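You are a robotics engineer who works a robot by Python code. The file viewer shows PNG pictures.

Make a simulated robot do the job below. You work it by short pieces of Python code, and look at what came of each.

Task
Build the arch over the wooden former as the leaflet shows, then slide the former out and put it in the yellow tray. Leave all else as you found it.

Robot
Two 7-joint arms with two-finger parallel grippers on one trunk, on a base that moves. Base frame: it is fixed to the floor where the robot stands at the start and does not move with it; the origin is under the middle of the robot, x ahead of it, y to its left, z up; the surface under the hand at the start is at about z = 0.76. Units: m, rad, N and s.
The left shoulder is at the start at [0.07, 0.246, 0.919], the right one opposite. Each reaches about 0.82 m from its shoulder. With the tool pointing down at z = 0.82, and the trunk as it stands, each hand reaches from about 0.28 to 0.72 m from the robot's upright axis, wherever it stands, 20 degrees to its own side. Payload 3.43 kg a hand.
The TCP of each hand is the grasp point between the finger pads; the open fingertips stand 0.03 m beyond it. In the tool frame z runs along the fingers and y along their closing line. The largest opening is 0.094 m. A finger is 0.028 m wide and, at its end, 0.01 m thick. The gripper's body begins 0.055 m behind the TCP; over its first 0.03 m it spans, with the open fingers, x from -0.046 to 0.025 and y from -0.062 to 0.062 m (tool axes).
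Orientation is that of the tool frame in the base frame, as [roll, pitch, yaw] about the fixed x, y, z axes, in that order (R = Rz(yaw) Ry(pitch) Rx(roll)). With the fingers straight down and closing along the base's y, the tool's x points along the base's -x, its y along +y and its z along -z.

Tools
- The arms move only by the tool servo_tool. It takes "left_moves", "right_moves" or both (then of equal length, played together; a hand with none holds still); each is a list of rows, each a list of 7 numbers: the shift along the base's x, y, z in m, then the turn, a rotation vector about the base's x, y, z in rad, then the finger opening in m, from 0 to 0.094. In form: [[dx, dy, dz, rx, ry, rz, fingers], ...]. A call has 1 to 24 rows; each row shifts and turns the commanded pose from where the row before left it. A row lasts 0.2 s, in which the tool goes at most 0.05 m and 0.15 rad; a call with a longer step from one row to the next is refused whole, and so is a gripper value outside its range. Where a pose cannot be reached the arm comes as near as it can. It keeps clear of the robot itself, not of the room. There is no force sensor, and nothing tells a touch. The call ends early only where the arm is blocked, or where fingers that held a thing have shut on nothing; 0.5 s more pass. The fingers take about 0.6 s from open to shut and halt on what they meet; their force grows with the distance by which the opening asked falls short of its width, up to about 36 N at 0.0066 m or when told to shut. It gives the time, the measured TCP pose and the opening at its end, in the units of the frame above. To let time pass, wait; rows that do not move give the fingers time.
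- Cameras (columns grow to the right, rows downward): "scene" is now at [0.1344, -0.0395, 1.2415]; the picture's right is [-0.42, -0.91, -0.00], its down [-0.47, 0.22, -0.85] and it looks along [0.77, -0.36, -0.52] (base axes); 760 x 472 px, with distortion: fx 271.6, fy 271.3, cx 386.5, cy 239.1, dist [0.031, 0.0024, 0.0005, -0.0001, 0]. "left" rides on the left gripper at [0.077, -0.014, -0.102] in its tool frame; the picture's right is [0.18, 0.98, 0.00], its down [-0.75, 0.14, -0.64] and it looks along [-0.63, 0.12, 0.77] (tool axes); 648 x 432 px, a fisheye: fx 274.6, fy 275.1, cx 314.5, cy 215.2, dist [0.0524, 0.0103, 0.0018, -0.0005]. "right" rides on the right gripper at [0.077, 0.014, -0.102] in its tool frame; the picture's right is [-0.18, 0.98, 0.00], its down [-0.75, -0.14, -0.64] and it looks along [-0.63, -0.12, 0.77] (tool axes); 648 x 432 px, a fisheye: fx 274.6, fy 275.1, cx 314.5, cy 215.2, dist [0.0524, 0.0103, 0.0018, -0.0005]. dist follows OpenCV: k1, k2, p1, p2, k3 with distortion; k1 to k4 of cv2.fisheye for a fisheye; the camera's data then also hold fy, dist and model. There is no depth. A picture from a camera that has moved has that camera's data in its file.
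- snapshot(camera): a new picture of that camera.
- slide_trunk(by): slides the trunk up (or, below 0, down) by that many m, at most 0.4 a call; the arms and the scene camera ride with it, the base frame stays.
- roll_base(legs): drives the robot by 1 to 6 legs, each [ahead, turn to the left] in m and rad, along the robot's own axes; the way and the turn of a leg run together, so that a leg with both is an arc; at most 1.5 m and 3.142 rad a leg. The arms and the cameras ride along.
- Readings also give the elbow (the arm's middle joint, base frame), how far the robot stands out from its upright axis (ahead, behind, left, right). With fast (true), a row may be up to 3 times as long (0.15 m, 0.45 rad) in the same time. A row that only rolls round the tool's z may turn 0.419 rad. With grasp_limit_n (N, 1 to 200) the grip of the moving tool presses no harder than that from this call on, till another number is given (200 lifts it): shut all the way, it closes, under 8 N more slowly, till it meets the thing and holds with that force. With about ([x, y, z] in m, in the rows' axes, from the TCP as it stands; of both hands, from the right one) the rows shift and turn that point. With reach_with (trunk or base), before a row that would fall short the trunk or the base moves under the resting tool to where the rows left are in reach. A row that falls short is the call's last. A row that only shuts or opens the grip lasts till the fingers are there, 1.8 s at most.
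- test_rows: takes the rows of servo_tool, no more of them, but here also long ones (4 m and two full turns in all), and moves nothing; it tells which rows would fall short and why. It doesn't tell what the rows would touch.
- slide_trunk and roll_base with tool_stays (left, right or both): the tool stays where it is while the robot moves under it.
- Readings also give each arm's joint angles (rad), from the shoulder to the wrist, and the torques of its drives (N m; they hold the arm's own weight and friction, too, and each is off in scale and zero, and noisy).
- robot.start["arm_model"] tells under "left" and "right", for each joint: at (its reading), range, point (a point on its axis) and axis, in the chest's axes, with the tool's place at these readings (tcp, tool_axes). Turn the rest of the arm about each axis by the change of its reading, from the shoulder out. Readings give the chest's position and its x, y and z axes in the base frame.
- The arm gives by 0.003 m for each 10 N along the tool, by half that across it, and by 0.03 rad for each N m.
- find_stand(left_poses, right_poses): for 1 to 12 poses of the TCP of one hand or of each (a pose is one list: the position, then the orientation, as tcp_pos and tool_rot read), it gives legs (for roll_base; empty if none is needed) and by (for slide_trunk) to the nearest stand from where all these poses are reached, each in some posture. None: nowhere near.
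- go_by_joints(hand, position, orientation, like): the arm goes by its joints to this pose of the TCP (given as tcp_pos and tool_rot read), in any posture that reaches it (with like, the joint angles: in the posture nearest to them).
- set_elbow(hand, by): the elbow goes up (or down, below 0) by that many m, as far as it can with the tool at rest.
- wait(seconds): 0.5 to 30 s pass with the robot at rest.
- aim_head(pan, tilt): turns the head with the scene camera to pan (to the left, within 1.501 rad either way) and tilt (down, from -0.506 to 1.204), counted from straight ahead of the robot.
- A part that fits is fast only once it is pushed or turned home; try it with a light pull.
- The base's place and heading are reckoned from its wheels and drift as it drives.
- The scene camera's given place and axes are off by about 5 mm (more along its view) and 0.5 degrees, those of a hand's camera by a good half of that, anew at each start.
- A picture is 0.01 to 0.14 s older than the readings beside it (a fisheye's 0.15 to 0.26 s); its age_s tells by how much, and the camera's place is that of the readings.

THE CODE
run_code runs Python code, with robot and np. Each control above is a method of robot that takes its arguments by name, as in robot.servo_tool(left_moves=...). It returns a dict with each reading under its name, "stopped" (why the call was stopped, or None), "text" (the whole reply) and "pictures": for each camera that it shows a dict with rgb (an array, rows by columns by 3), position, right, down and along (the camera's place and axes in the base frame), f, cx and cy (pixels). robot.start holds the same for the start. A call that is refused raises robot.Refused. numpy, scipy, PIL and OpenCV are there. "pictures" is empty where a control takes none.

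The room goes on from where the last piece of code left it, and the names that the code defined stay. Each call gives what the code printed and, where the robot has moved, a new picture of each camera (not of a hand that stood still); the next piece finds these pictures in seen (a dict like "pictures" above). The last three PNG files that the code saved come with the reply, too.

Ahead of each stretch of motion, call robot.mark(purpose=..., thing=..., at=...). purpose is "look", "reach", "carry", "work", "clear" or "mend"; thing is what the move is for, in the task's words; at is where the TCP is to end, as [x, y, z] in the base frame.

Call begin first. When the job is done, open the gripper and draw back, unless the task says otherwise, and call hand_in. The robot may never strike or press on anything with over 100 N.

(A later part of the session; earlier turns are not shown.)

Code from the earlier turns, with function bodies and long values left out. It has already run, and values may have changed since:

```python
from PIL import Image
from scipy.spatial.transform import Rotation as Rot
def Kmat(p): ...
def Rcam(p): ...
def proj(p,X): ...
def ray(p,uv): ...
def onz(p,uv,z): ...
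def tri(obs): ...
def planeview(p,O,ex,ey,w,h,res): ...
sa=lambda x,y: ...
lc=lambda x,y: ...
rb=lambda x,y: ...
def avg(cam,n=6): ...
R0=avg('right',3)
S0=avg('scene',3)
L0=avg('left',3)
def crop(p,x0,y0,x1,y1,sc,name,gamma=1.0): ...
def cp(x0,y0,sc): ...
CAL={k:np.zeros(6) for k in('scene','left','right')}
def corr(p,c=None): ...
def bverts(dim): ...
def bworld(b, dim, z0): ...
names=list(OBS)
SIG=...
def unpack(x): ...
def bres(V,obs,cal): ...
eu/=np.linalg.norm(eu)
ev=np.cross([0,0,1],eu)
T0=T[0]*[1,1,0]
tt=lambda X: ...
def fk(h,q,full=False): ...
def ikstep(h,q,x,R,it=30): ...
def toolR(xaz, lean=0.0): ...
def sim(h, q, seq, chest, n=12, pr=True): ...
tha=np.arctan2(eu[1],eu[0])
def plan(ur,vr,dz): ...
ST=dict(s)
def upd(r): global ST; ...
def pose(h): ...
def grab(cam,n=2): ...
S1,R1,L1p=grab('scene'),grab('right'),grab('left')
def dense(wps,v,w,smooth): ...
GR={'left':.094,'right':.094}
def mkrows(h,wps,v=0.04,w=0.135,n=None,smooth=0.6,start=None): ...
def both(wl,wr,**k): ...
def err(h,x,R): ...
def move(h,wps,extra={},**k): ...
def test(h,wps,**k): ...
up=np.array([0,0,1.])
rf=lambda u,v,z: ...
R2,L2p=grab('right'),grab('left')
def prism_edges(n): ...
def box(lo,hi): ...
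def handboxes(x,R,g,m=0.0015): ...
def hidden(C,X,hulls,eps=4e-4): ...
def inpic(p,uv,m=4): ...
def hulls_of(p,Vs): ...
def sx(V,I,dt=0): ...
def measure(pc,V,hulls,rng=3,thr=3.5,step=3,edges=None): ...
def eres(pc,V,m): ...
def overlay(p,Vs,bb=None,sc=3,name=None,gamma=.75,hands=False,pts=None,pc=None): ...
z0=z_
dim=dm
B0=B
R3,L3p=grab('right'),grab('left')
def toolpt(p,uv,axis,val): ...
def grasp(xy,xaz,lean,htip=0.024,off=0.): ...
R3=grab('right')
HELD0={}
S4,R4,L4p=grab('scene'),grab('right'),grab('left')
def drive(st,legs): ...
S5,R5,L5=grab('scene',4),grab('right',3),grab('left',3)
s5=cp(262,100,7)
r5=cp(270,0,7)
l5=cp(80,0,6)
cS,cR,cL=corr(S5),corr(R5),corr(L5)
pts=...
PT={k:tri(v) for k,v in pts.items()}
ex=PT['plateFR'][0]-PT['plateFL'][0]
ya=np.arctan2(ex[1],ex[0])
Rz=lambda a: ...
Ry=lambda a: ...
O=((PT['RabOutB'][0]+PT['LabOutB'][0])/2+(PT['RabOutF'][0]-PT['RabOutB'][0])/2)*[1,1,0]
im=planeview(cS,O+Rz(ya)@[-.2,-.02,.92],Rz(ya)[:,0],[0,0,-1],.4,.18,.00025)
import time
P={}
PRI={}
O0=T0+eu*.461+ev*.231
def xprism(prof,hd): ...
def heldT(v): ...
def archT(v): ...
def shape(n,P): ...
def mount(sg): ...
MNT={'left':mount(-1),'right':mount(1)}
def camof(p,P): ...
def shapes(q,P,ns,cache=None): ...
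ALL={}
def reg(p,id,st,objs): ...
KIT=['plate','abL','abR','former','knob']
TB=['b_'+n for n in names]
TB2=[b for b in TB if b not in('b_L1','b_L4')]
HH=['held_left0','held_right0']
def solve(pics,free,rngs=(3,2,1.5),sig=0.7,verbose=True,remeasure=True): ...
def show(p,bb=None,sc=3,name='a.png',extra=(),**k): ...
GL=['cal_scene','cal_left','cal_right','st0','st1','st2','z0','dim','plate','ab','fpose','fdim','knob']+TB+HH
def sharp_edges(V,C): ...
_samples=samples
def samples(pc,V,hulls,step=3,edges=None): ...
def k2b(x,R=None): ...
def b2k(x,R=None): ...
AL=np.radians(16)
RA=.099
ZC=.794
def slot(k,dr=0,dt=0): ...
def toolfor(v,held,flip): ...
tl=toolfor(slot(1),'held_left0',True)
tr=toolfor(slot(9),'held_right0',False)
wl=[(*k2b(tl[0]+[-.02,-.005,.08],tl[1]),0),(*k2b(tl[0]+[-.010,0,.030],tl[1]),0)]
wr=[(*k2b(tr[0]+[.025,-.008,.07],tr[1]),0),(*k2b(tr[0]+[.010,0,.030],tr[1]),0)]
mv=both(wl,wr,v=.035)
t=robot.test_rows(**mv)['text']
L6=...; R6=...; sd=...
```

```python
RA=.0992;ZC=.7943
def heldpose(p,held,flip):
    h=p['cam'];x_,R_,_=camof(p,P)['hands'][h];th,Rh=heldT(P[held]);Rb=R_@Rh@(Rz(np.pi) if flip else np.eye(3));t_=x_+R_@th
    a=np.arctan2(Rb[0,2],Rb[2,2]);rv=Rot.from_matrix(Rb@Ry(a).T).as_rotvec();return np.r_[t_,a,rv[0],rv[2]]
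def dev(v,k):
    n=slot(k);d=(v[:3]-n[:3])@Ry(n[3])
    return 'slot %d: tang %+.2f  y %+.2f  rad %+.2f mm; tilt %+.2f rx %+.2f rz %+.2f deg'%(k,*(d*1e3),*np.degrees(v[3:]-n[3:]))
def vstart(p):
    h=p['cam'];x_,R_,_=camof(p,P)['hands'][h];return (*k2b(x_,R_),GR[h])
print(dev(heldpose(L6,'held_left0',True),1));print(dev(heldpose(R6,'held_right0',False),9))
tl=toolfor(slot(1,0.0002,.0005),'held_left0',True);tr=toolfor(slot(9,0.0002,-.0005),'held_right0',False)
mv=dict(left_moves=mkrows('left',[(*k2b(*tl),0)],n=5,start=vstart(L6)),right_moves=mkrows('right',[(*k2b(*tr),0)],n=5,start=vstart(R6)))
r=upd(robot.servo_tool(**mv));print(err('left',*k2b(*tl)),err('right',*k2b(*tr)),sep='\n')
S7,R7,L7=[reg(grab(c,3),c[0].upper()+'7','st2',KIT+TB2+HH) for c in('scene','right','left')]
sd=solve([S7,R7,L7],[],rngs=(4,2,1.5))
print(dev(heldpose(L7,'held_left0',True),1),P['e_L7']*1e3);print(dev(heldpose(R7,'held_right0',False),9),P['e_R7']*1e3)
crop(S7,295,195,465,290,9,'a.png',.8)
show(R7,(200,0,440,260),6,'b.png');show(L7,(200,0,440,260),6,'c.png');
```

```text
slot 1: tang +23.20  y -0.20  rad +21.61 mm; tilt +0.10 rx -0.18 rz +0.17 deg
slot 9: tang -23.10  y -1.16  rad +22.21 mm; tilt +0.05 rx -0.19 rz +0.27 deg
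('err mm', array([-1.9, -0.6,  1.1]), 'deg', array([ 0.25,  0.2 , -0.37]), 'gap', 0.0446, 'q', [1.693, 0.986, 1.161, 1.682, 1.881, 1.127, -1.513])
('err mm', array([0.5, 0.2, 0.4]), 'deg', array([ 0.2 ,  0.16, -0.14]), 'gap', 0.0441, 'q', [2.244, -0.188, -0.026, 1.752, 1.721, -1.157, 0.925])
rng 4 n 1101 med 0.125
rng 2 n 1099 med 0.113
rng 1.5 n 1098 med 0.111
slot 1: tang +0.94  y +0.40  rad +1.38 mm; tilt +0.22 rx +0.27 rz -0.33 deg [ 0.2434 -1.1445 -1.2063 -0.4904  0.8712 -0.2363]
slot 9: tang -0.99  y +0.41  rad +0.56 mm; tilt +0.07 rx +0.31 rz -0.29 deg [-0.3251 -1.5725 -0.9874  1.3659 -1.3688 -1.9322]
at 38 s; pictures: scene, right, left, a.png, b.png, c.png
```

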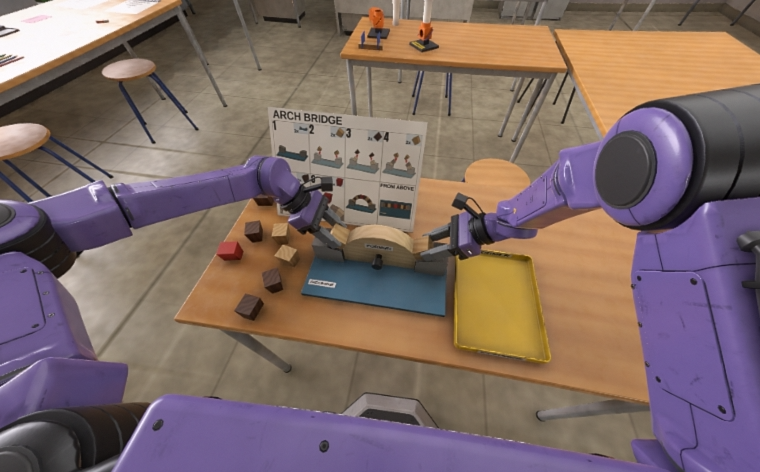

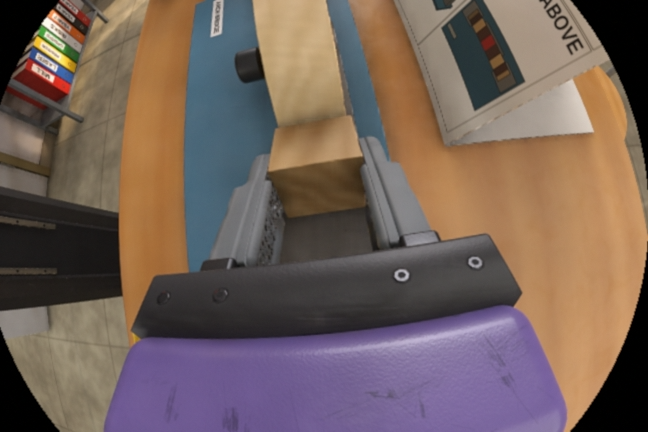

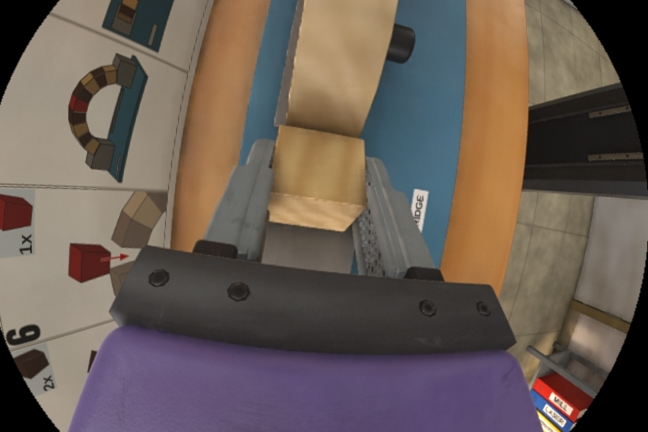

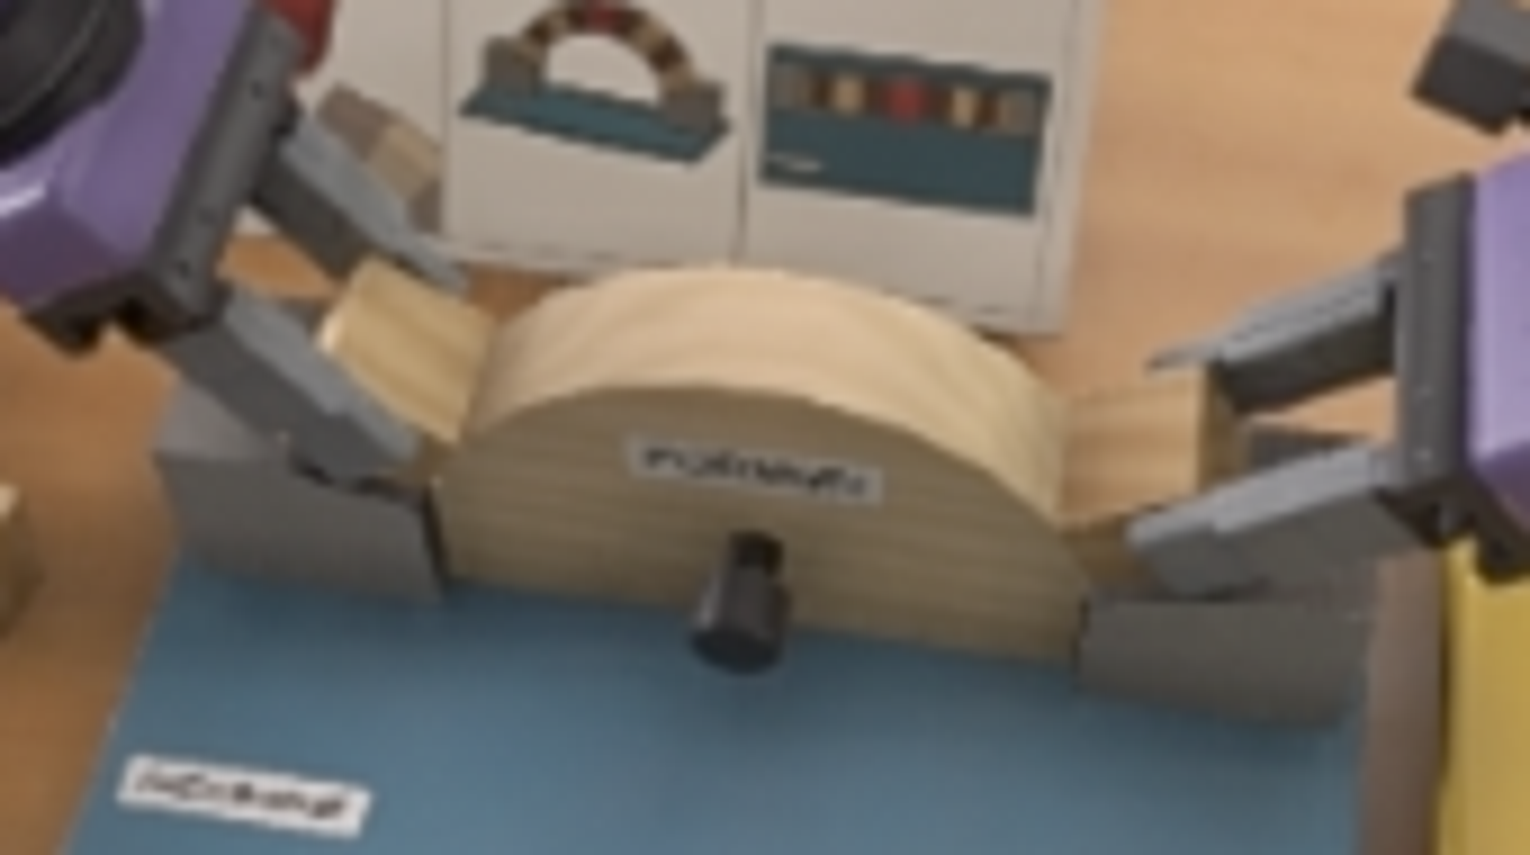

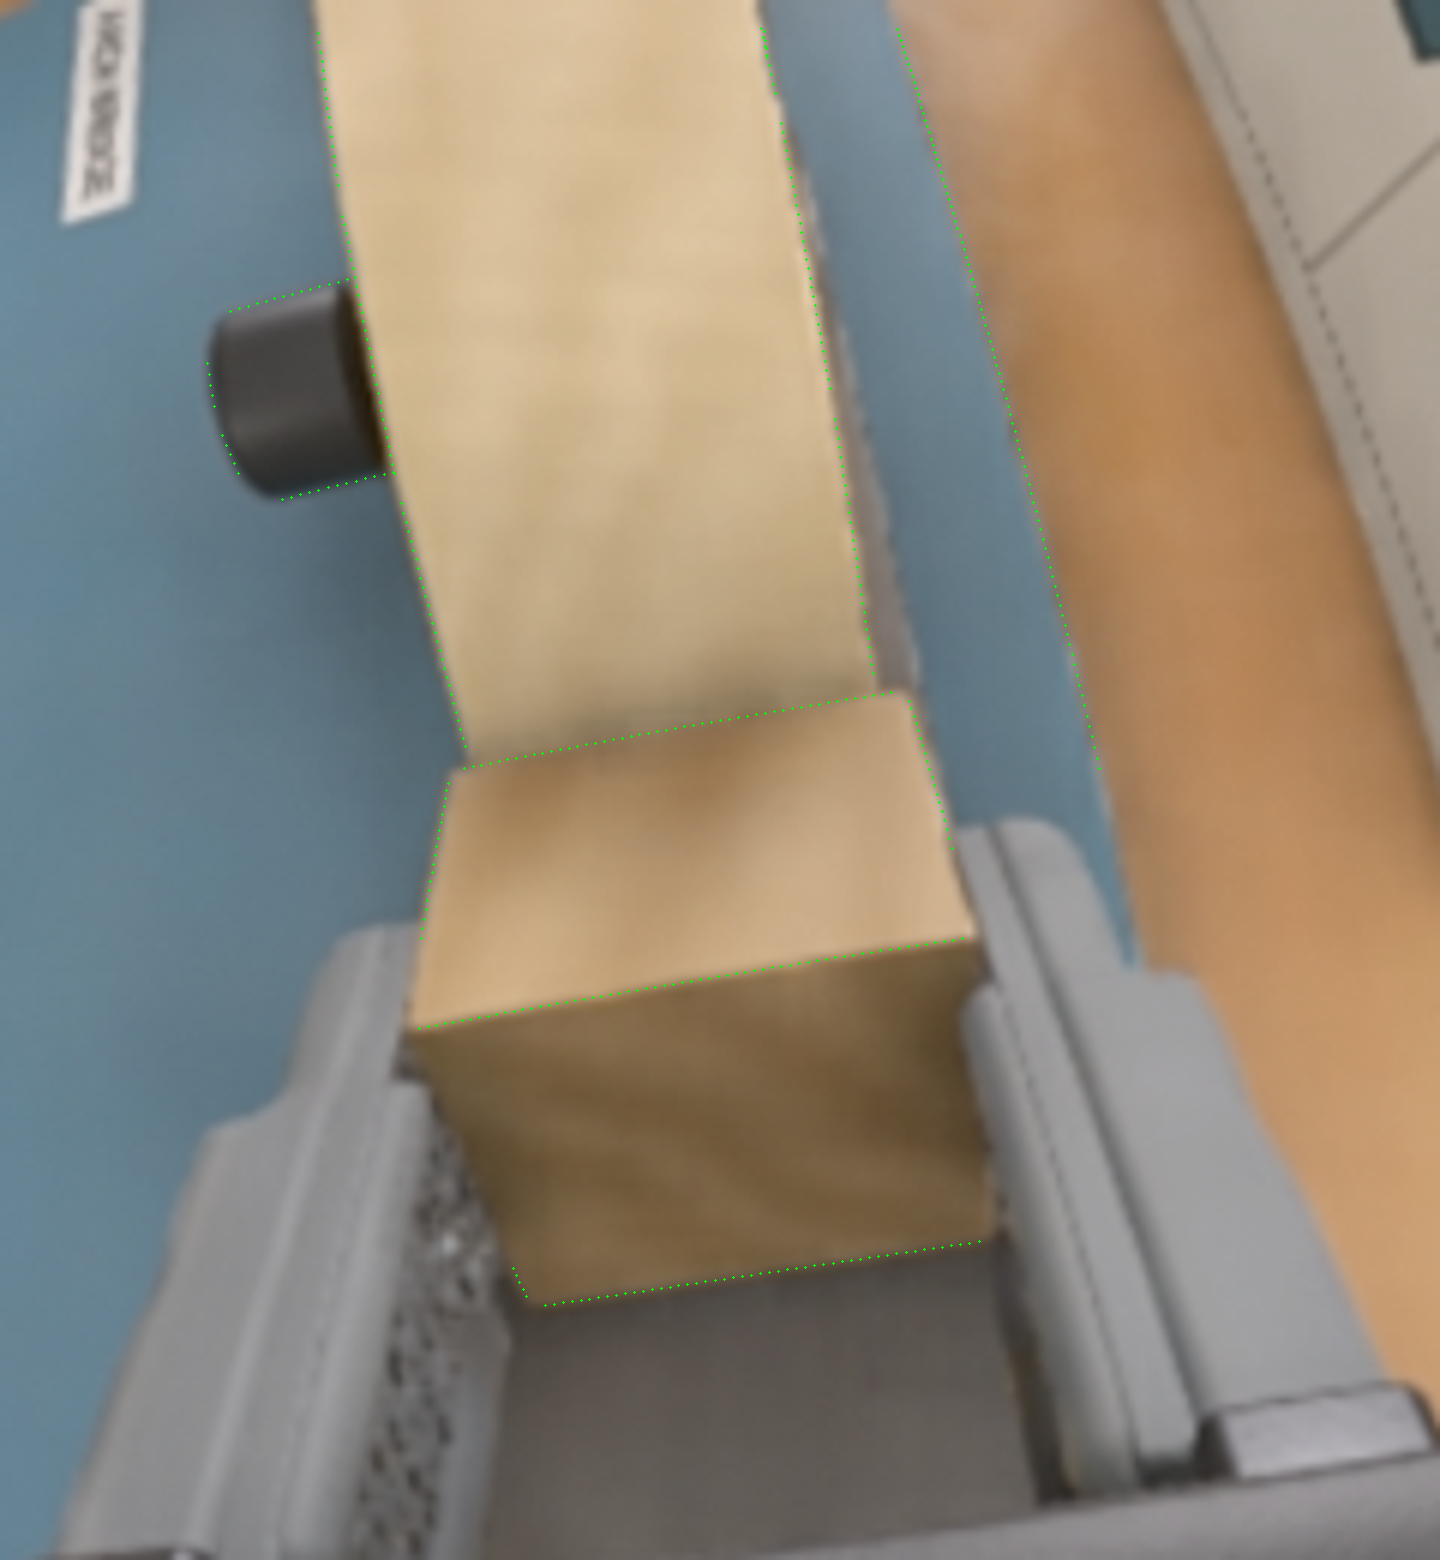

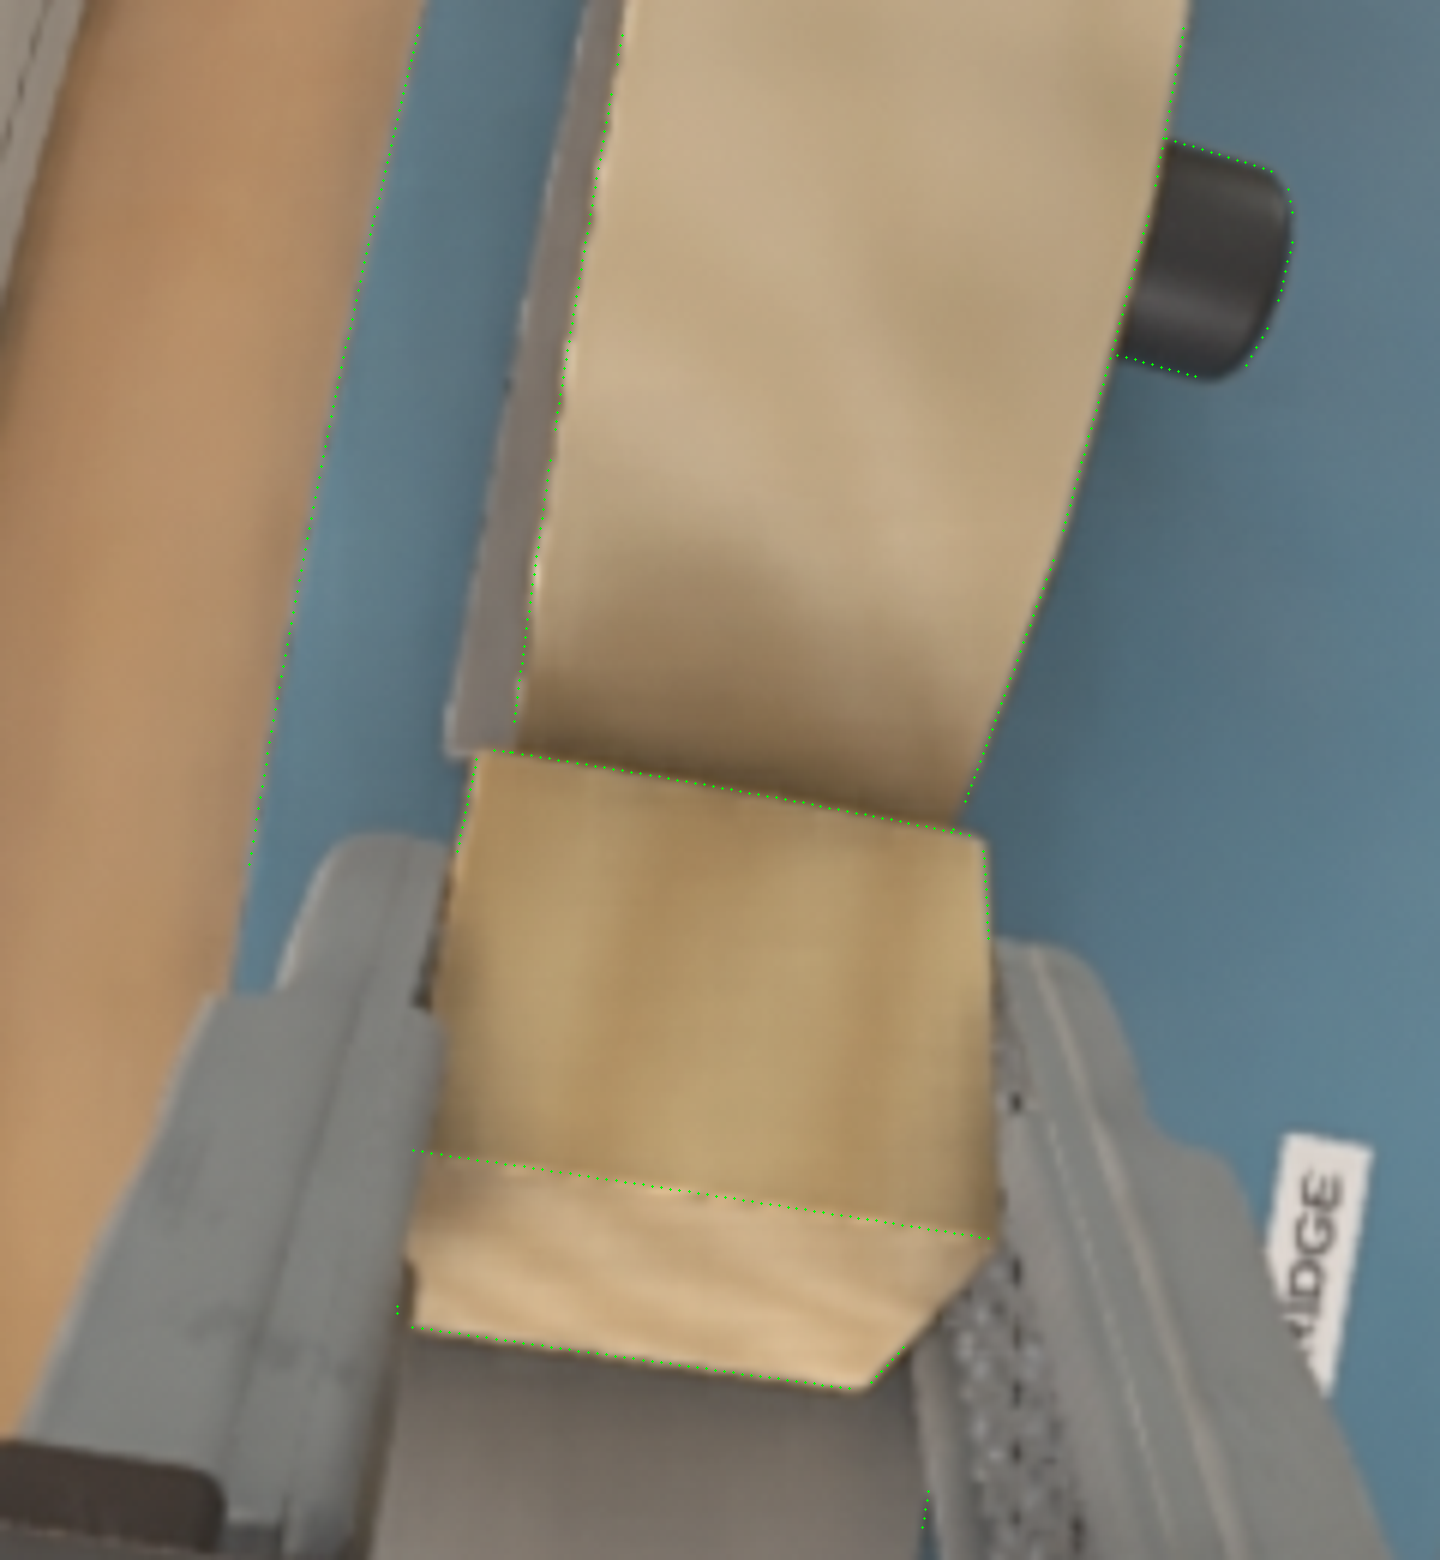

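```python
sd=solve(list(ALL.values()),GL,rngs=(1.5,))
for k in('cal_left','cal_right','st2','dim','ab','fpose','fdim'):print(k,P[k]*1e3,'+-',np.round(sd[k]*1e3,1))
def facet_gaps():
    V=shape('former',P);g=[]
    for k in range(1,10):n=slot(k);g.append((((V[k-1]+V[k])/2-n[:3])@Ry(n[3]))[2]*1e3)
    a=P['ab'];t=4.5*AL
    return np.round(g,2),'skewback',np.round([(-x*np.cos(t)+(z-ZC)*np.sin(t))*1e3 for x,z in((a[0],a[2]),(a[3],a[4]))],2)
print(facet_gaps())
print(dev(heldpose(L7,'held_left0',True),1));print(dev(heldpose(R7,'held_right0',False),9))
print(ST['left_joint torques'],ST['right_joint torques'])
tl=toolfor(slot(1,-0.0001,.0002),'held_left0',True);tr=toolfor(slot(9,-0.0001,-.0002),'held_right0',False)
mv=dict(left_moves=mkrows('left',[(*k2b(*tl),0)],n=1,start=vstart(L7)),right_moves=mkrows('right',[(*k2b(*tr),0)],n=1,start=vstart(R7)));print(np.array(list(mv.values()))*1e3)
r=upd(robot.servo_tool(**mv));print(err('left',*k2b(*tl)),err('right',*k2b(*tr)),sep='\n')
print(ST['left_joint torques'],ST['right_joint torques'])
S8,R8,L8=[reg(grab(c,3),c[0].upper()+'8','st2',KIT+TB2+HH) for c in('scene','right','left')]
sd=solve([S8,R8,L8],[],rngs=(4,2,1.5),verbose=False)
print(dev(heldpose(L8,'held_left0',True),1),P['e_L8']*1e3);print(dev(heldpose(R8,'held_right0',False),9),P['e_R8']*1e3)
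crop(S8,295,195,465,290,9,'a.png',.8)
Image.fromarray(np.hstack([show(R8,(220,20,420,240),4,None),show(L8,(220,20,420,240),4,None)])).save('b.png')
```

```text
rng 1.5 n 9355 med 0.132
cal_left [-0.8505 -0.2286  5.208  -0.2602  3.2148  0.9196] +- [0.2 0.4 0.8 1.  0.9 1. ]
cal_right [-2.5046  2.2227  2.3164  0.6323  3.4181  3.5284] +- [0.3 0.4 0.9 1.  1.  1. ]
st2 [ 712.1461 -336.0787 -138.7415] +- [0.4 0.3 1. ]
dim [44.752  39.3213 27.3268 41.1282] +- [0.1 0.1 0.1 0.1]
ab [ 95.6199 172.216  825.4237 138.5872 839.4098  29.9052] +- [0.3 0.3 0.7 1.7 0.6 0.1]
fpose [ 0.0683  0.0357 -0.8639] +- [0.2 0.1 0.9]
fdim [ 19.9958  99.8463 793.9655 276.3388] +- [0.  0.6 0.9 4.6]
(array([-0.5 , -0.57, -0.62, -0.64, -0.64, -0.61, -0.56, -0.49, -0.41]), 'skewback', array([0.05, 0.08]))
slot 1: tang +0.93  y +0.44  rad +1.36 mm; tilt +0.36 rx +0.26 rz -0.30 deg
slot 9: tang -1.02  y +0.48  rad +0.66 mm; tilt +0.08 rx +0.27 rz -0.30 deg
[12.81, -0.49, 9.85, 0.01, -0.15, -0.26, -0.29] [15.43, 0.75, -1.62, -5.09, 0.43, -0.28, 0.09]
[[[ 0.7261 -0.5651 -1.4851 -5.4049 -5.5512  5.1589  0.    ]]

 [[-0.3722 -0.0515 -1.0091 -4.8544 -0.7473  5.2072  0.    ]]]
('err mm', array([-1.2, -0.2,  1.3]), 'deg', array([ 0.13, -0.03,  0.1 ]), 'gap', 0.0446, 'q', [1.686, 0.986, 1.164, 1.682, 1.888, 1.122, -1.511])
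('err mm', array([ 0.1, -0.3,  0.4]), 'deg', array([-0.05,  0.07, -0.31]), 'gap', 0.0441, 'q', [2.241, -0.162, -0.007, 1.747, 1.681, -1.131, 0.929])
[10.49, -0.75, 8.01, 0.69, 0.16, 0.21, -0.19] [12.67, 0.3, -1.15, -4.43, 0.01, 0.02, 0.02]
slot 1: tang +1.13  y +0.41  rad -0.01 mm; tilt -0.06 rx +0.05 rz +0.07 deg [-0.5949  0.768  -1.6974 -1.153   1.4997  0.1139]
slot 9: tang -0.73  y +0.18  rad +0.27 mm; tilt -0.11 rx -0.10 rz -0.18 deg [-0.2445 -0.0565 -0.9627 -3.6672 -2.6621 -0.6321]
at 38 s; pictures: scene, a.png, b.png
```

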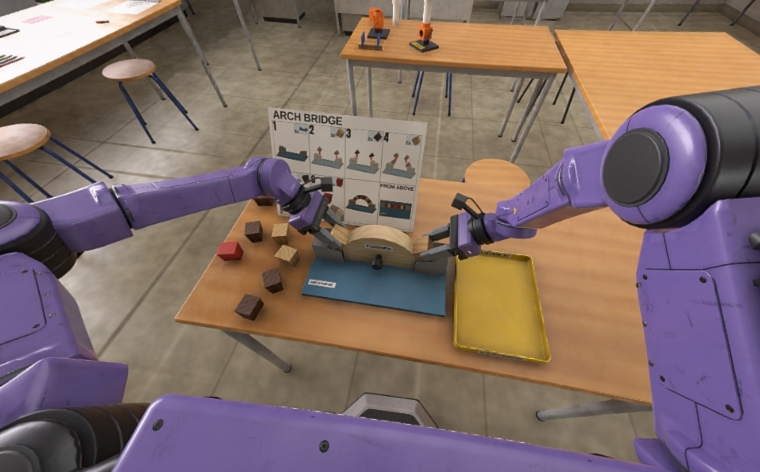

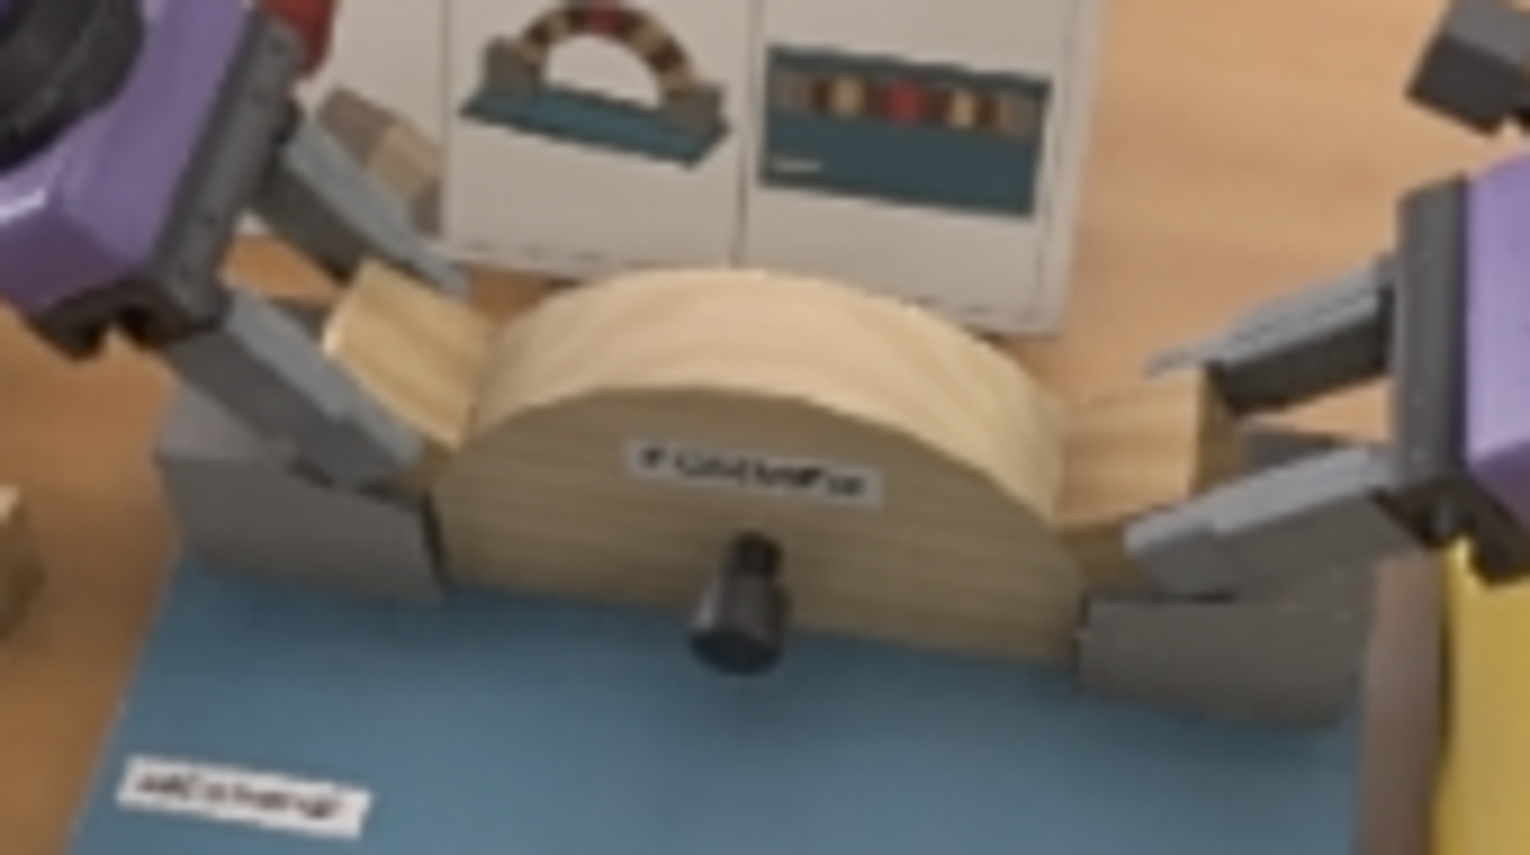

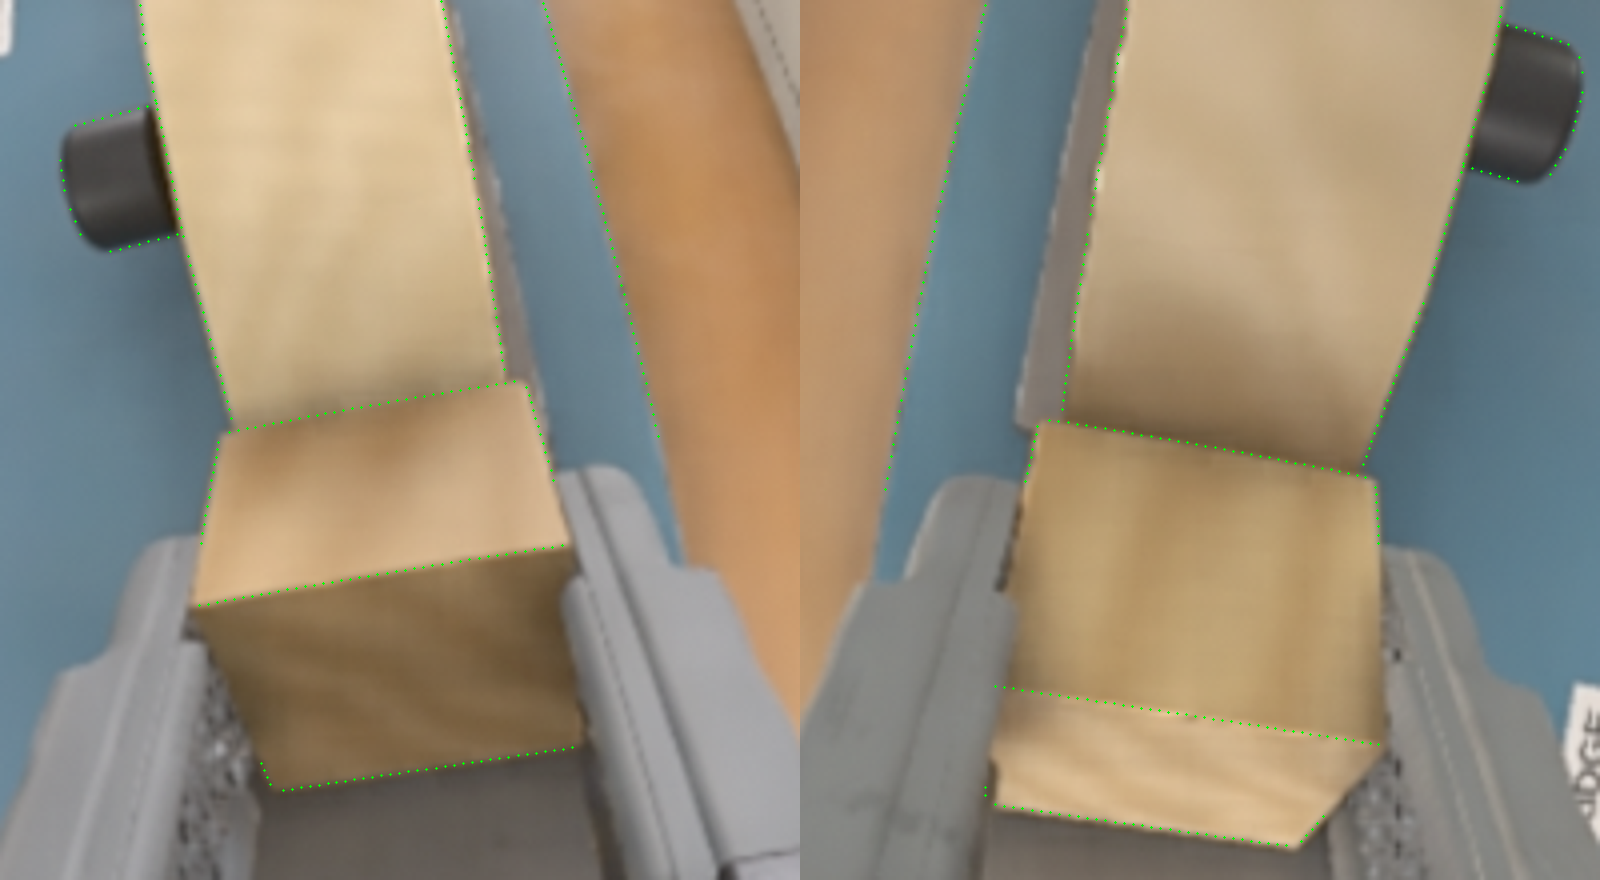

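```python
def regA(k,v): P['a_%d'%k]=v.copy();PRI['a_%d'%k]=(v.copy(),np.r_[[.002]*3,[.02]*3])
regA(1,heldpose(L8,'held_left0',True));regA(9,heldpose(R8,'held_right0',False));ARCH=['a_1','a_9']
robot.mark(purpose='clear',thing='light arch blocks',at=list(map(float,pose('left')[0])))
r=upd(robot.servo_tool(left_moves=[[0,0,0,0,0,0,.062]],right_moves=[[0,0,0,0,0,0,.062]]));GR.update(left=.062,right=.062)
print(ST['left_joint torques'],ST['right_joint torques'],ST['left_finger_gap'],ST['right_finger_gap'])
NP=[8]
def pics(cams,objs):
    NP[0]+=1;return [reg(grab(c,3),c[0].upper()+str(NP[0]),'st2',objs) for c in cams]
S9,R9,L9=pics(('scene','right','left'),KIT+TB2+ARCH)
f0=P['fpose'].copy()
sd=solve([S9,R9,L9],ARCH+['fpose'],rngs=(4,2,1.5),verbose=False);print(P['fpose']*1e3,sd['fpose']*1e3);P['fpose']=f0
for k in(1,9):print(dev(P['a_%d'%k],k),np.round(sd['a_%d'%k]*1e3,1))
crop(S9,295,195,465,290,9,'a.png',.8)
Image.fromarray(np.hstack([show(R9,(220,20,420,260),4,None),show(L9,(220,20,420,260),4,None)])).save('b.png')
```

```text
[13.4, 0.15, 11.33, 0.39, 0.55, -0.1, -0.23] [14.52, 1.83, -1.43, -5.2, 0.39, -0.22, 0.02] 0.0622 0.0621
[-0.2019 -0.0582 -0.5133] [0.2738 0.0949 1.1527]
slot 1: tang +0.66  y +0.33  rad +0.50 mm; tilt +0.67 rx -0.08 rz +0.27 deg [0.2 0.2 0.3 2.7 5.7 2.8]
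slot 9: tang -0.65  y +0.04  rad -0.31 mm; tilt +0.57 rx -0.02 rz -0.24 deg [0.3 0.2 0.3 3.1 6.2 3.4]
at 39 s; pictures: scene, right, left, a.png, b.png
```

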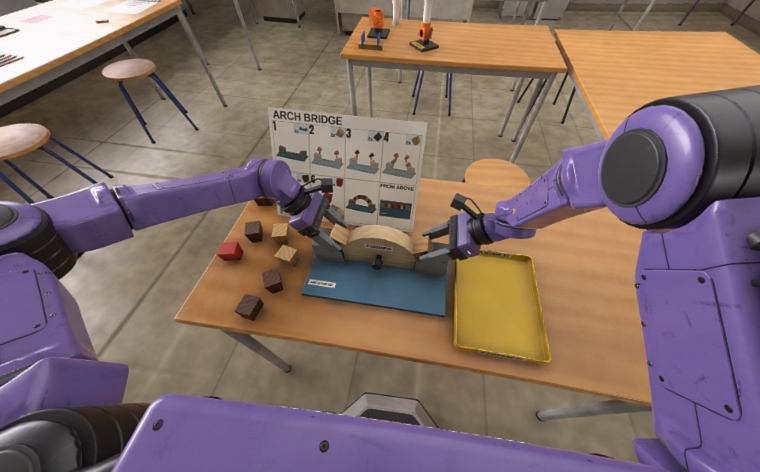

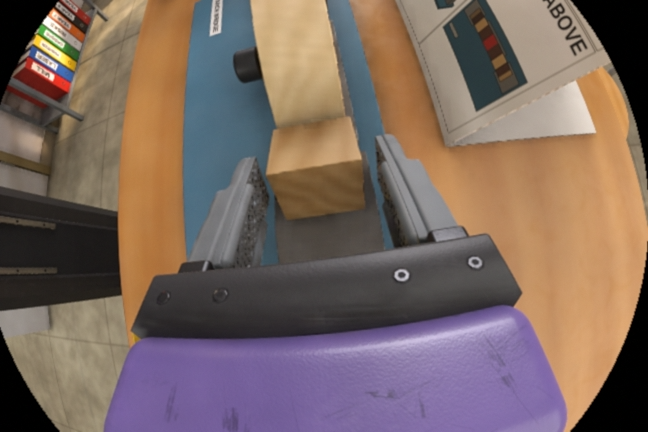

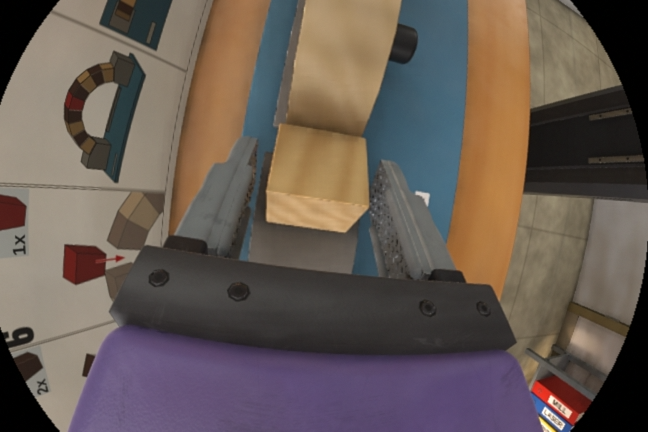

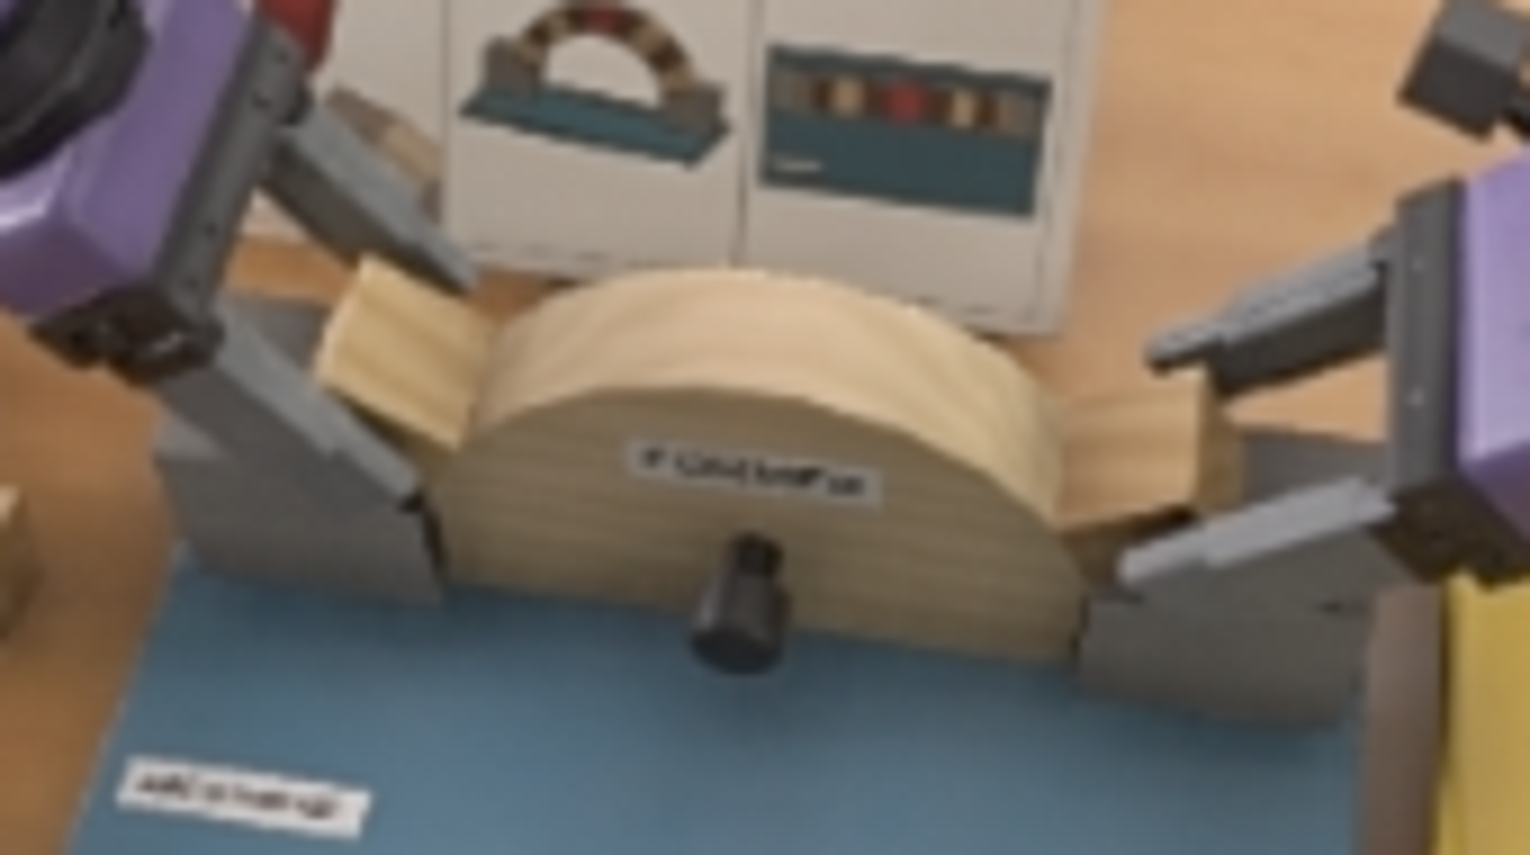

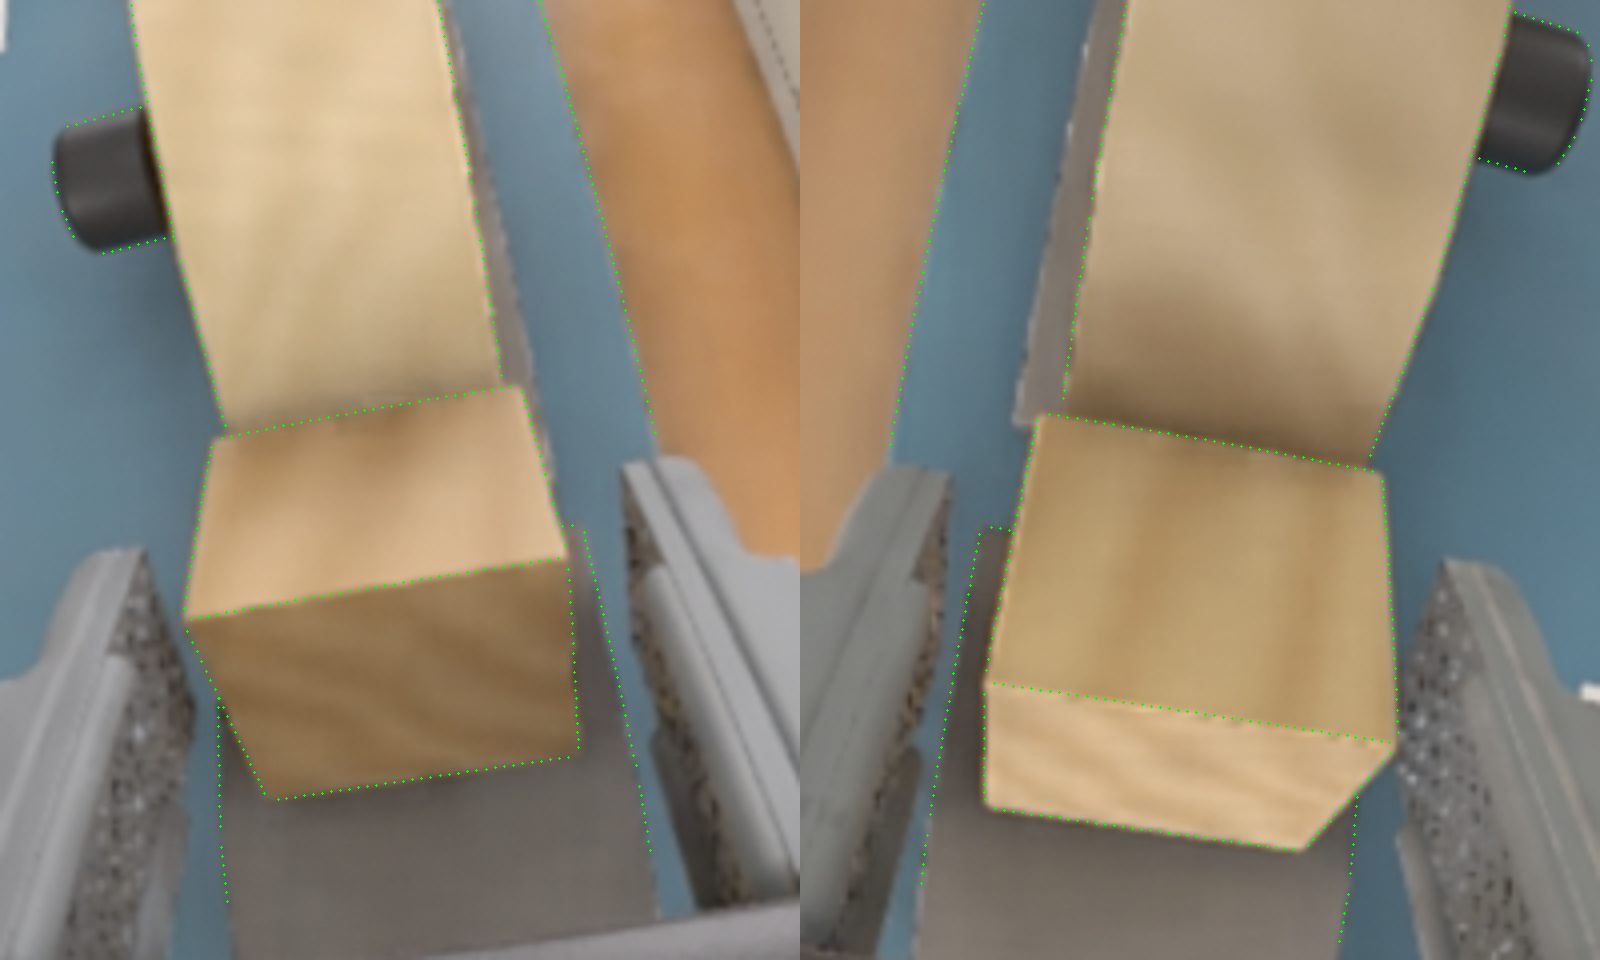

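```python
def W(x,az,lean,g): return (*k2b(np.array(x,float),toolR(az,lean)),g)   # az in the kit frame
def kgrasp(n,az,lean,htip=.024,off=0.):
    b=P['b_'+n];a=np.degrees(b[2])-90;a+=180*np.round((az-a)/180)
    R=toolR(a,lean);xh=np.array([np.cos(np.radians(a)),np.sin(np.radians(a)),0])
    x=np.array([b[0],b[1],P['z0'][0]+htip])+xh*off-0.03*R[:,2]
    return x,R,a
def kpose(h): return b2k(*pose(h))
xl,Rl=kpose('left');xr,Rr_=kpose('right')
for az,ln in((-79,22),(101,22),(101,0)):
    g=kgrasp('D4',az,ln,.028,.001);print(g[2],(shape('b_D4',P)[:2]-g[0])@g[1])
    test('left',[(*k2b(xl-Rl[:,2]*.06,Rl),.062),W([-.31,.05,.92],az*.55,0,.062),(*k2b(g[0]+up*.05,g[1]),.062),(*k2b(g[0],g[1]),.062)])
out=[(*k2b(xr+[.04,0,.04],Rr_),.062),W([.27,-.15,.94],180,-55,.062)]
test('right',out)
for az,ln in((270,45),(90,-45)):
    print(az);test('right',out+[W([.12,-.12,.9],(180+az)/2,(ln-55)/2,.05),W([0,-.09,.86],az,ln,.05),W([0,-.056,.83],az,ln,.05),W([0,-.12,.83],az,ln,.05)])
```

```text
-79.1772267159033 [[-0.0241  0.0224  0.0256]
 [ 0.0124  0.0224  0.0108]]
17 left hand would fall short: row 15, 16 (row 15: joint 7 at its end (1 is at the shoulder); short by 0.016 m and 0.052 rad; another posture of the arm reaches the last pose; with reach_with the robot looks for a place from which the rows are in reach)
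100.8227732840967 [[ 0.0124 -0.0224  0.0108]
 [-0.0241 -0.0224  0.0256]]
19 left hand would fall short: row 14, 15, 16, 17, 18 (row 14: the arm is stretched; short by 0.007 m and 0.035 rad; no clear posture reaches the last pose from here; it does with the base 0.2 m ahead and 0.0 to the left; with reach_with the robot looks for a place from which the rows are in reach)
100.8227732840967 [[ 0.0187 -0.0224  0.0169]
 [-0.0207 -0.0224  0.0169]]
19 left hand would fall short: row 16, 17, 18 (row 16: the arm is stretched; short by 0.007 m and 0.035 rad; no clear posture reaches the last pose from here; it does with the base 0.1 m ahead and 0.0 to the left; it does with the tool turned by [0.524, 0.035, 0.0] rad about the base axes; with reach_with the robot looks for a place from which the rows are in reach)
8 every row is in reach
270
24 every row is in reach
90
22 right hand would fall short: row 10, 11, 12, 13, 14, 15, 17, 18, 19, 20, 21, 22 (row 10: joint 4 at its end (1 is at the shoulder); short by 0.017 m and 0.087 rad; another posture of the arm reaches the last pose; with reach_with the robot looks for a place from which the rows are in reach)
at 39 s; pictures: scene
```

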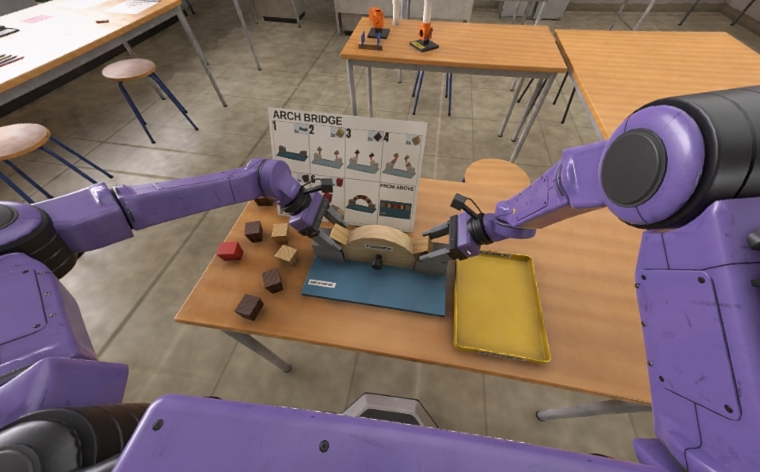

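```python
TBN=list(TB2)
def pickrows(p,n,az,lean,htip,off,via,back=.05):
    st=vstart(p);x_,R_=b2k(*st[:2]);g=kgrasp(n,az,lean,htip,off)
    print('corners in tool',((shape('b_'+n,P)[:2]-g[0])@g[1])[:,[0,2]].ravel())
    wp=[(*k2b(x_-R_[:,2]*back,R_),.062)]+via+[(*k2b(g[0]+up*.06,g[1]),.062),(*k2b(g[0],g[1]),.062)]
    rows=mkrows('left',wp,start=st,v=.035,smooth=.5)
    return rows+[[0,0,0,0,0,0,.062],[0,0,0,0,0,0,0.]],g
def fitheld(n,g):
    TBN.remove('b_'+n);hn='held_left_'+n;b=P['b_'+n]
    t_=g[1].T@(np.r_[b[:2],P['z0']]-g[0]);z_=g[1].T@up
    P[hn]=np.array([t_[0],t_[2],np.arctan2(z_[0],z_[2]),0,0,0]);PRI[hn]=(P[hn].copy(),np.array([.0015,.0015,.008,.0002,.004,.004]))
    p,=pics(['left'],KIT+TBN+ARCH+[hn]);solve([p],[hn],rngs=(5,3,2,1.5),verbose=False)
    print('held dev',(P[hn]-PRI[hn][0])*1e3,'e',P['e_'+p['id']]*1e3);return hn,p
rows,g=pickrows(L9,'D3',22,15,.027,.001,[W([-.27,.01,.92],12,-8,.062)])
rr=mkrows('right',[(*k2b(xr+[.04,0,.04],Rr_),.062),W([.26,-.15,.94],175,-55,.062)],n=len(rows)-2)+[[0,0,0,0,0,0,.062]]*2
t=robot.test_rows(left_moves=rows,right_moves=rr)['text'];print(len(rows),t)
if t.startswith('every'):
    robot.mark(purpose='reach',thing='dark arch block',at=list(map(float,k2b(g[0]))))
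    r=upd(robot.servo_tool(left_moves=rows,right_moves=rr));GR['left']=0;print(err('left',*k2b(g[0],g[1])))
    hn,p=fitheld('D3',g);show(p,(100,0,560,290),3,'a.png')
    S10,R10=pics(('scene','right'),KIT+TBN+ARCH)
    sd=solve([S9,R9,L9,S10,R10],ARCH,rngs=(3,2,1.5),verbose=False)
    for k in(1,9):print(dev(P['a_%d'%k],k))
    show(R10,(250,0,600,260),4,'b.png');crop(S10,295,195,465,290,9,'c.png',.8)
```

```text
corners in tool [-0.0236  0.0217  0.0144  0.0115]
14 every row is in reach
('err mm', array([-0.8, -2.4,  2. ]), 'deg', array([ 0.1 , -0.02,  0.4 ]), 'gap', 0.0438, 'q', [1.824, 0.86, 0.819, 1.326, 1.251, 1.489, -1.246])
held dev [1.5117 1.6297 3.3259 0.2113 1.1681 0.8893] e [-1.0293  0.074  -0.8849  1.5238  2.835  -1.1385]
slot 1: tang +0.65  y +0.38  rad +0.26 mm; tilt +0.66 rx -0.13 rz +0.28 deg
slot 9: tang -0.37  y +0.07  rad -0.27 mm; tilt +0.58 rx +0.02 rz -0.25 deg
at 43 s; pictures: scene, right, left, a.png, b.png, c.png
```

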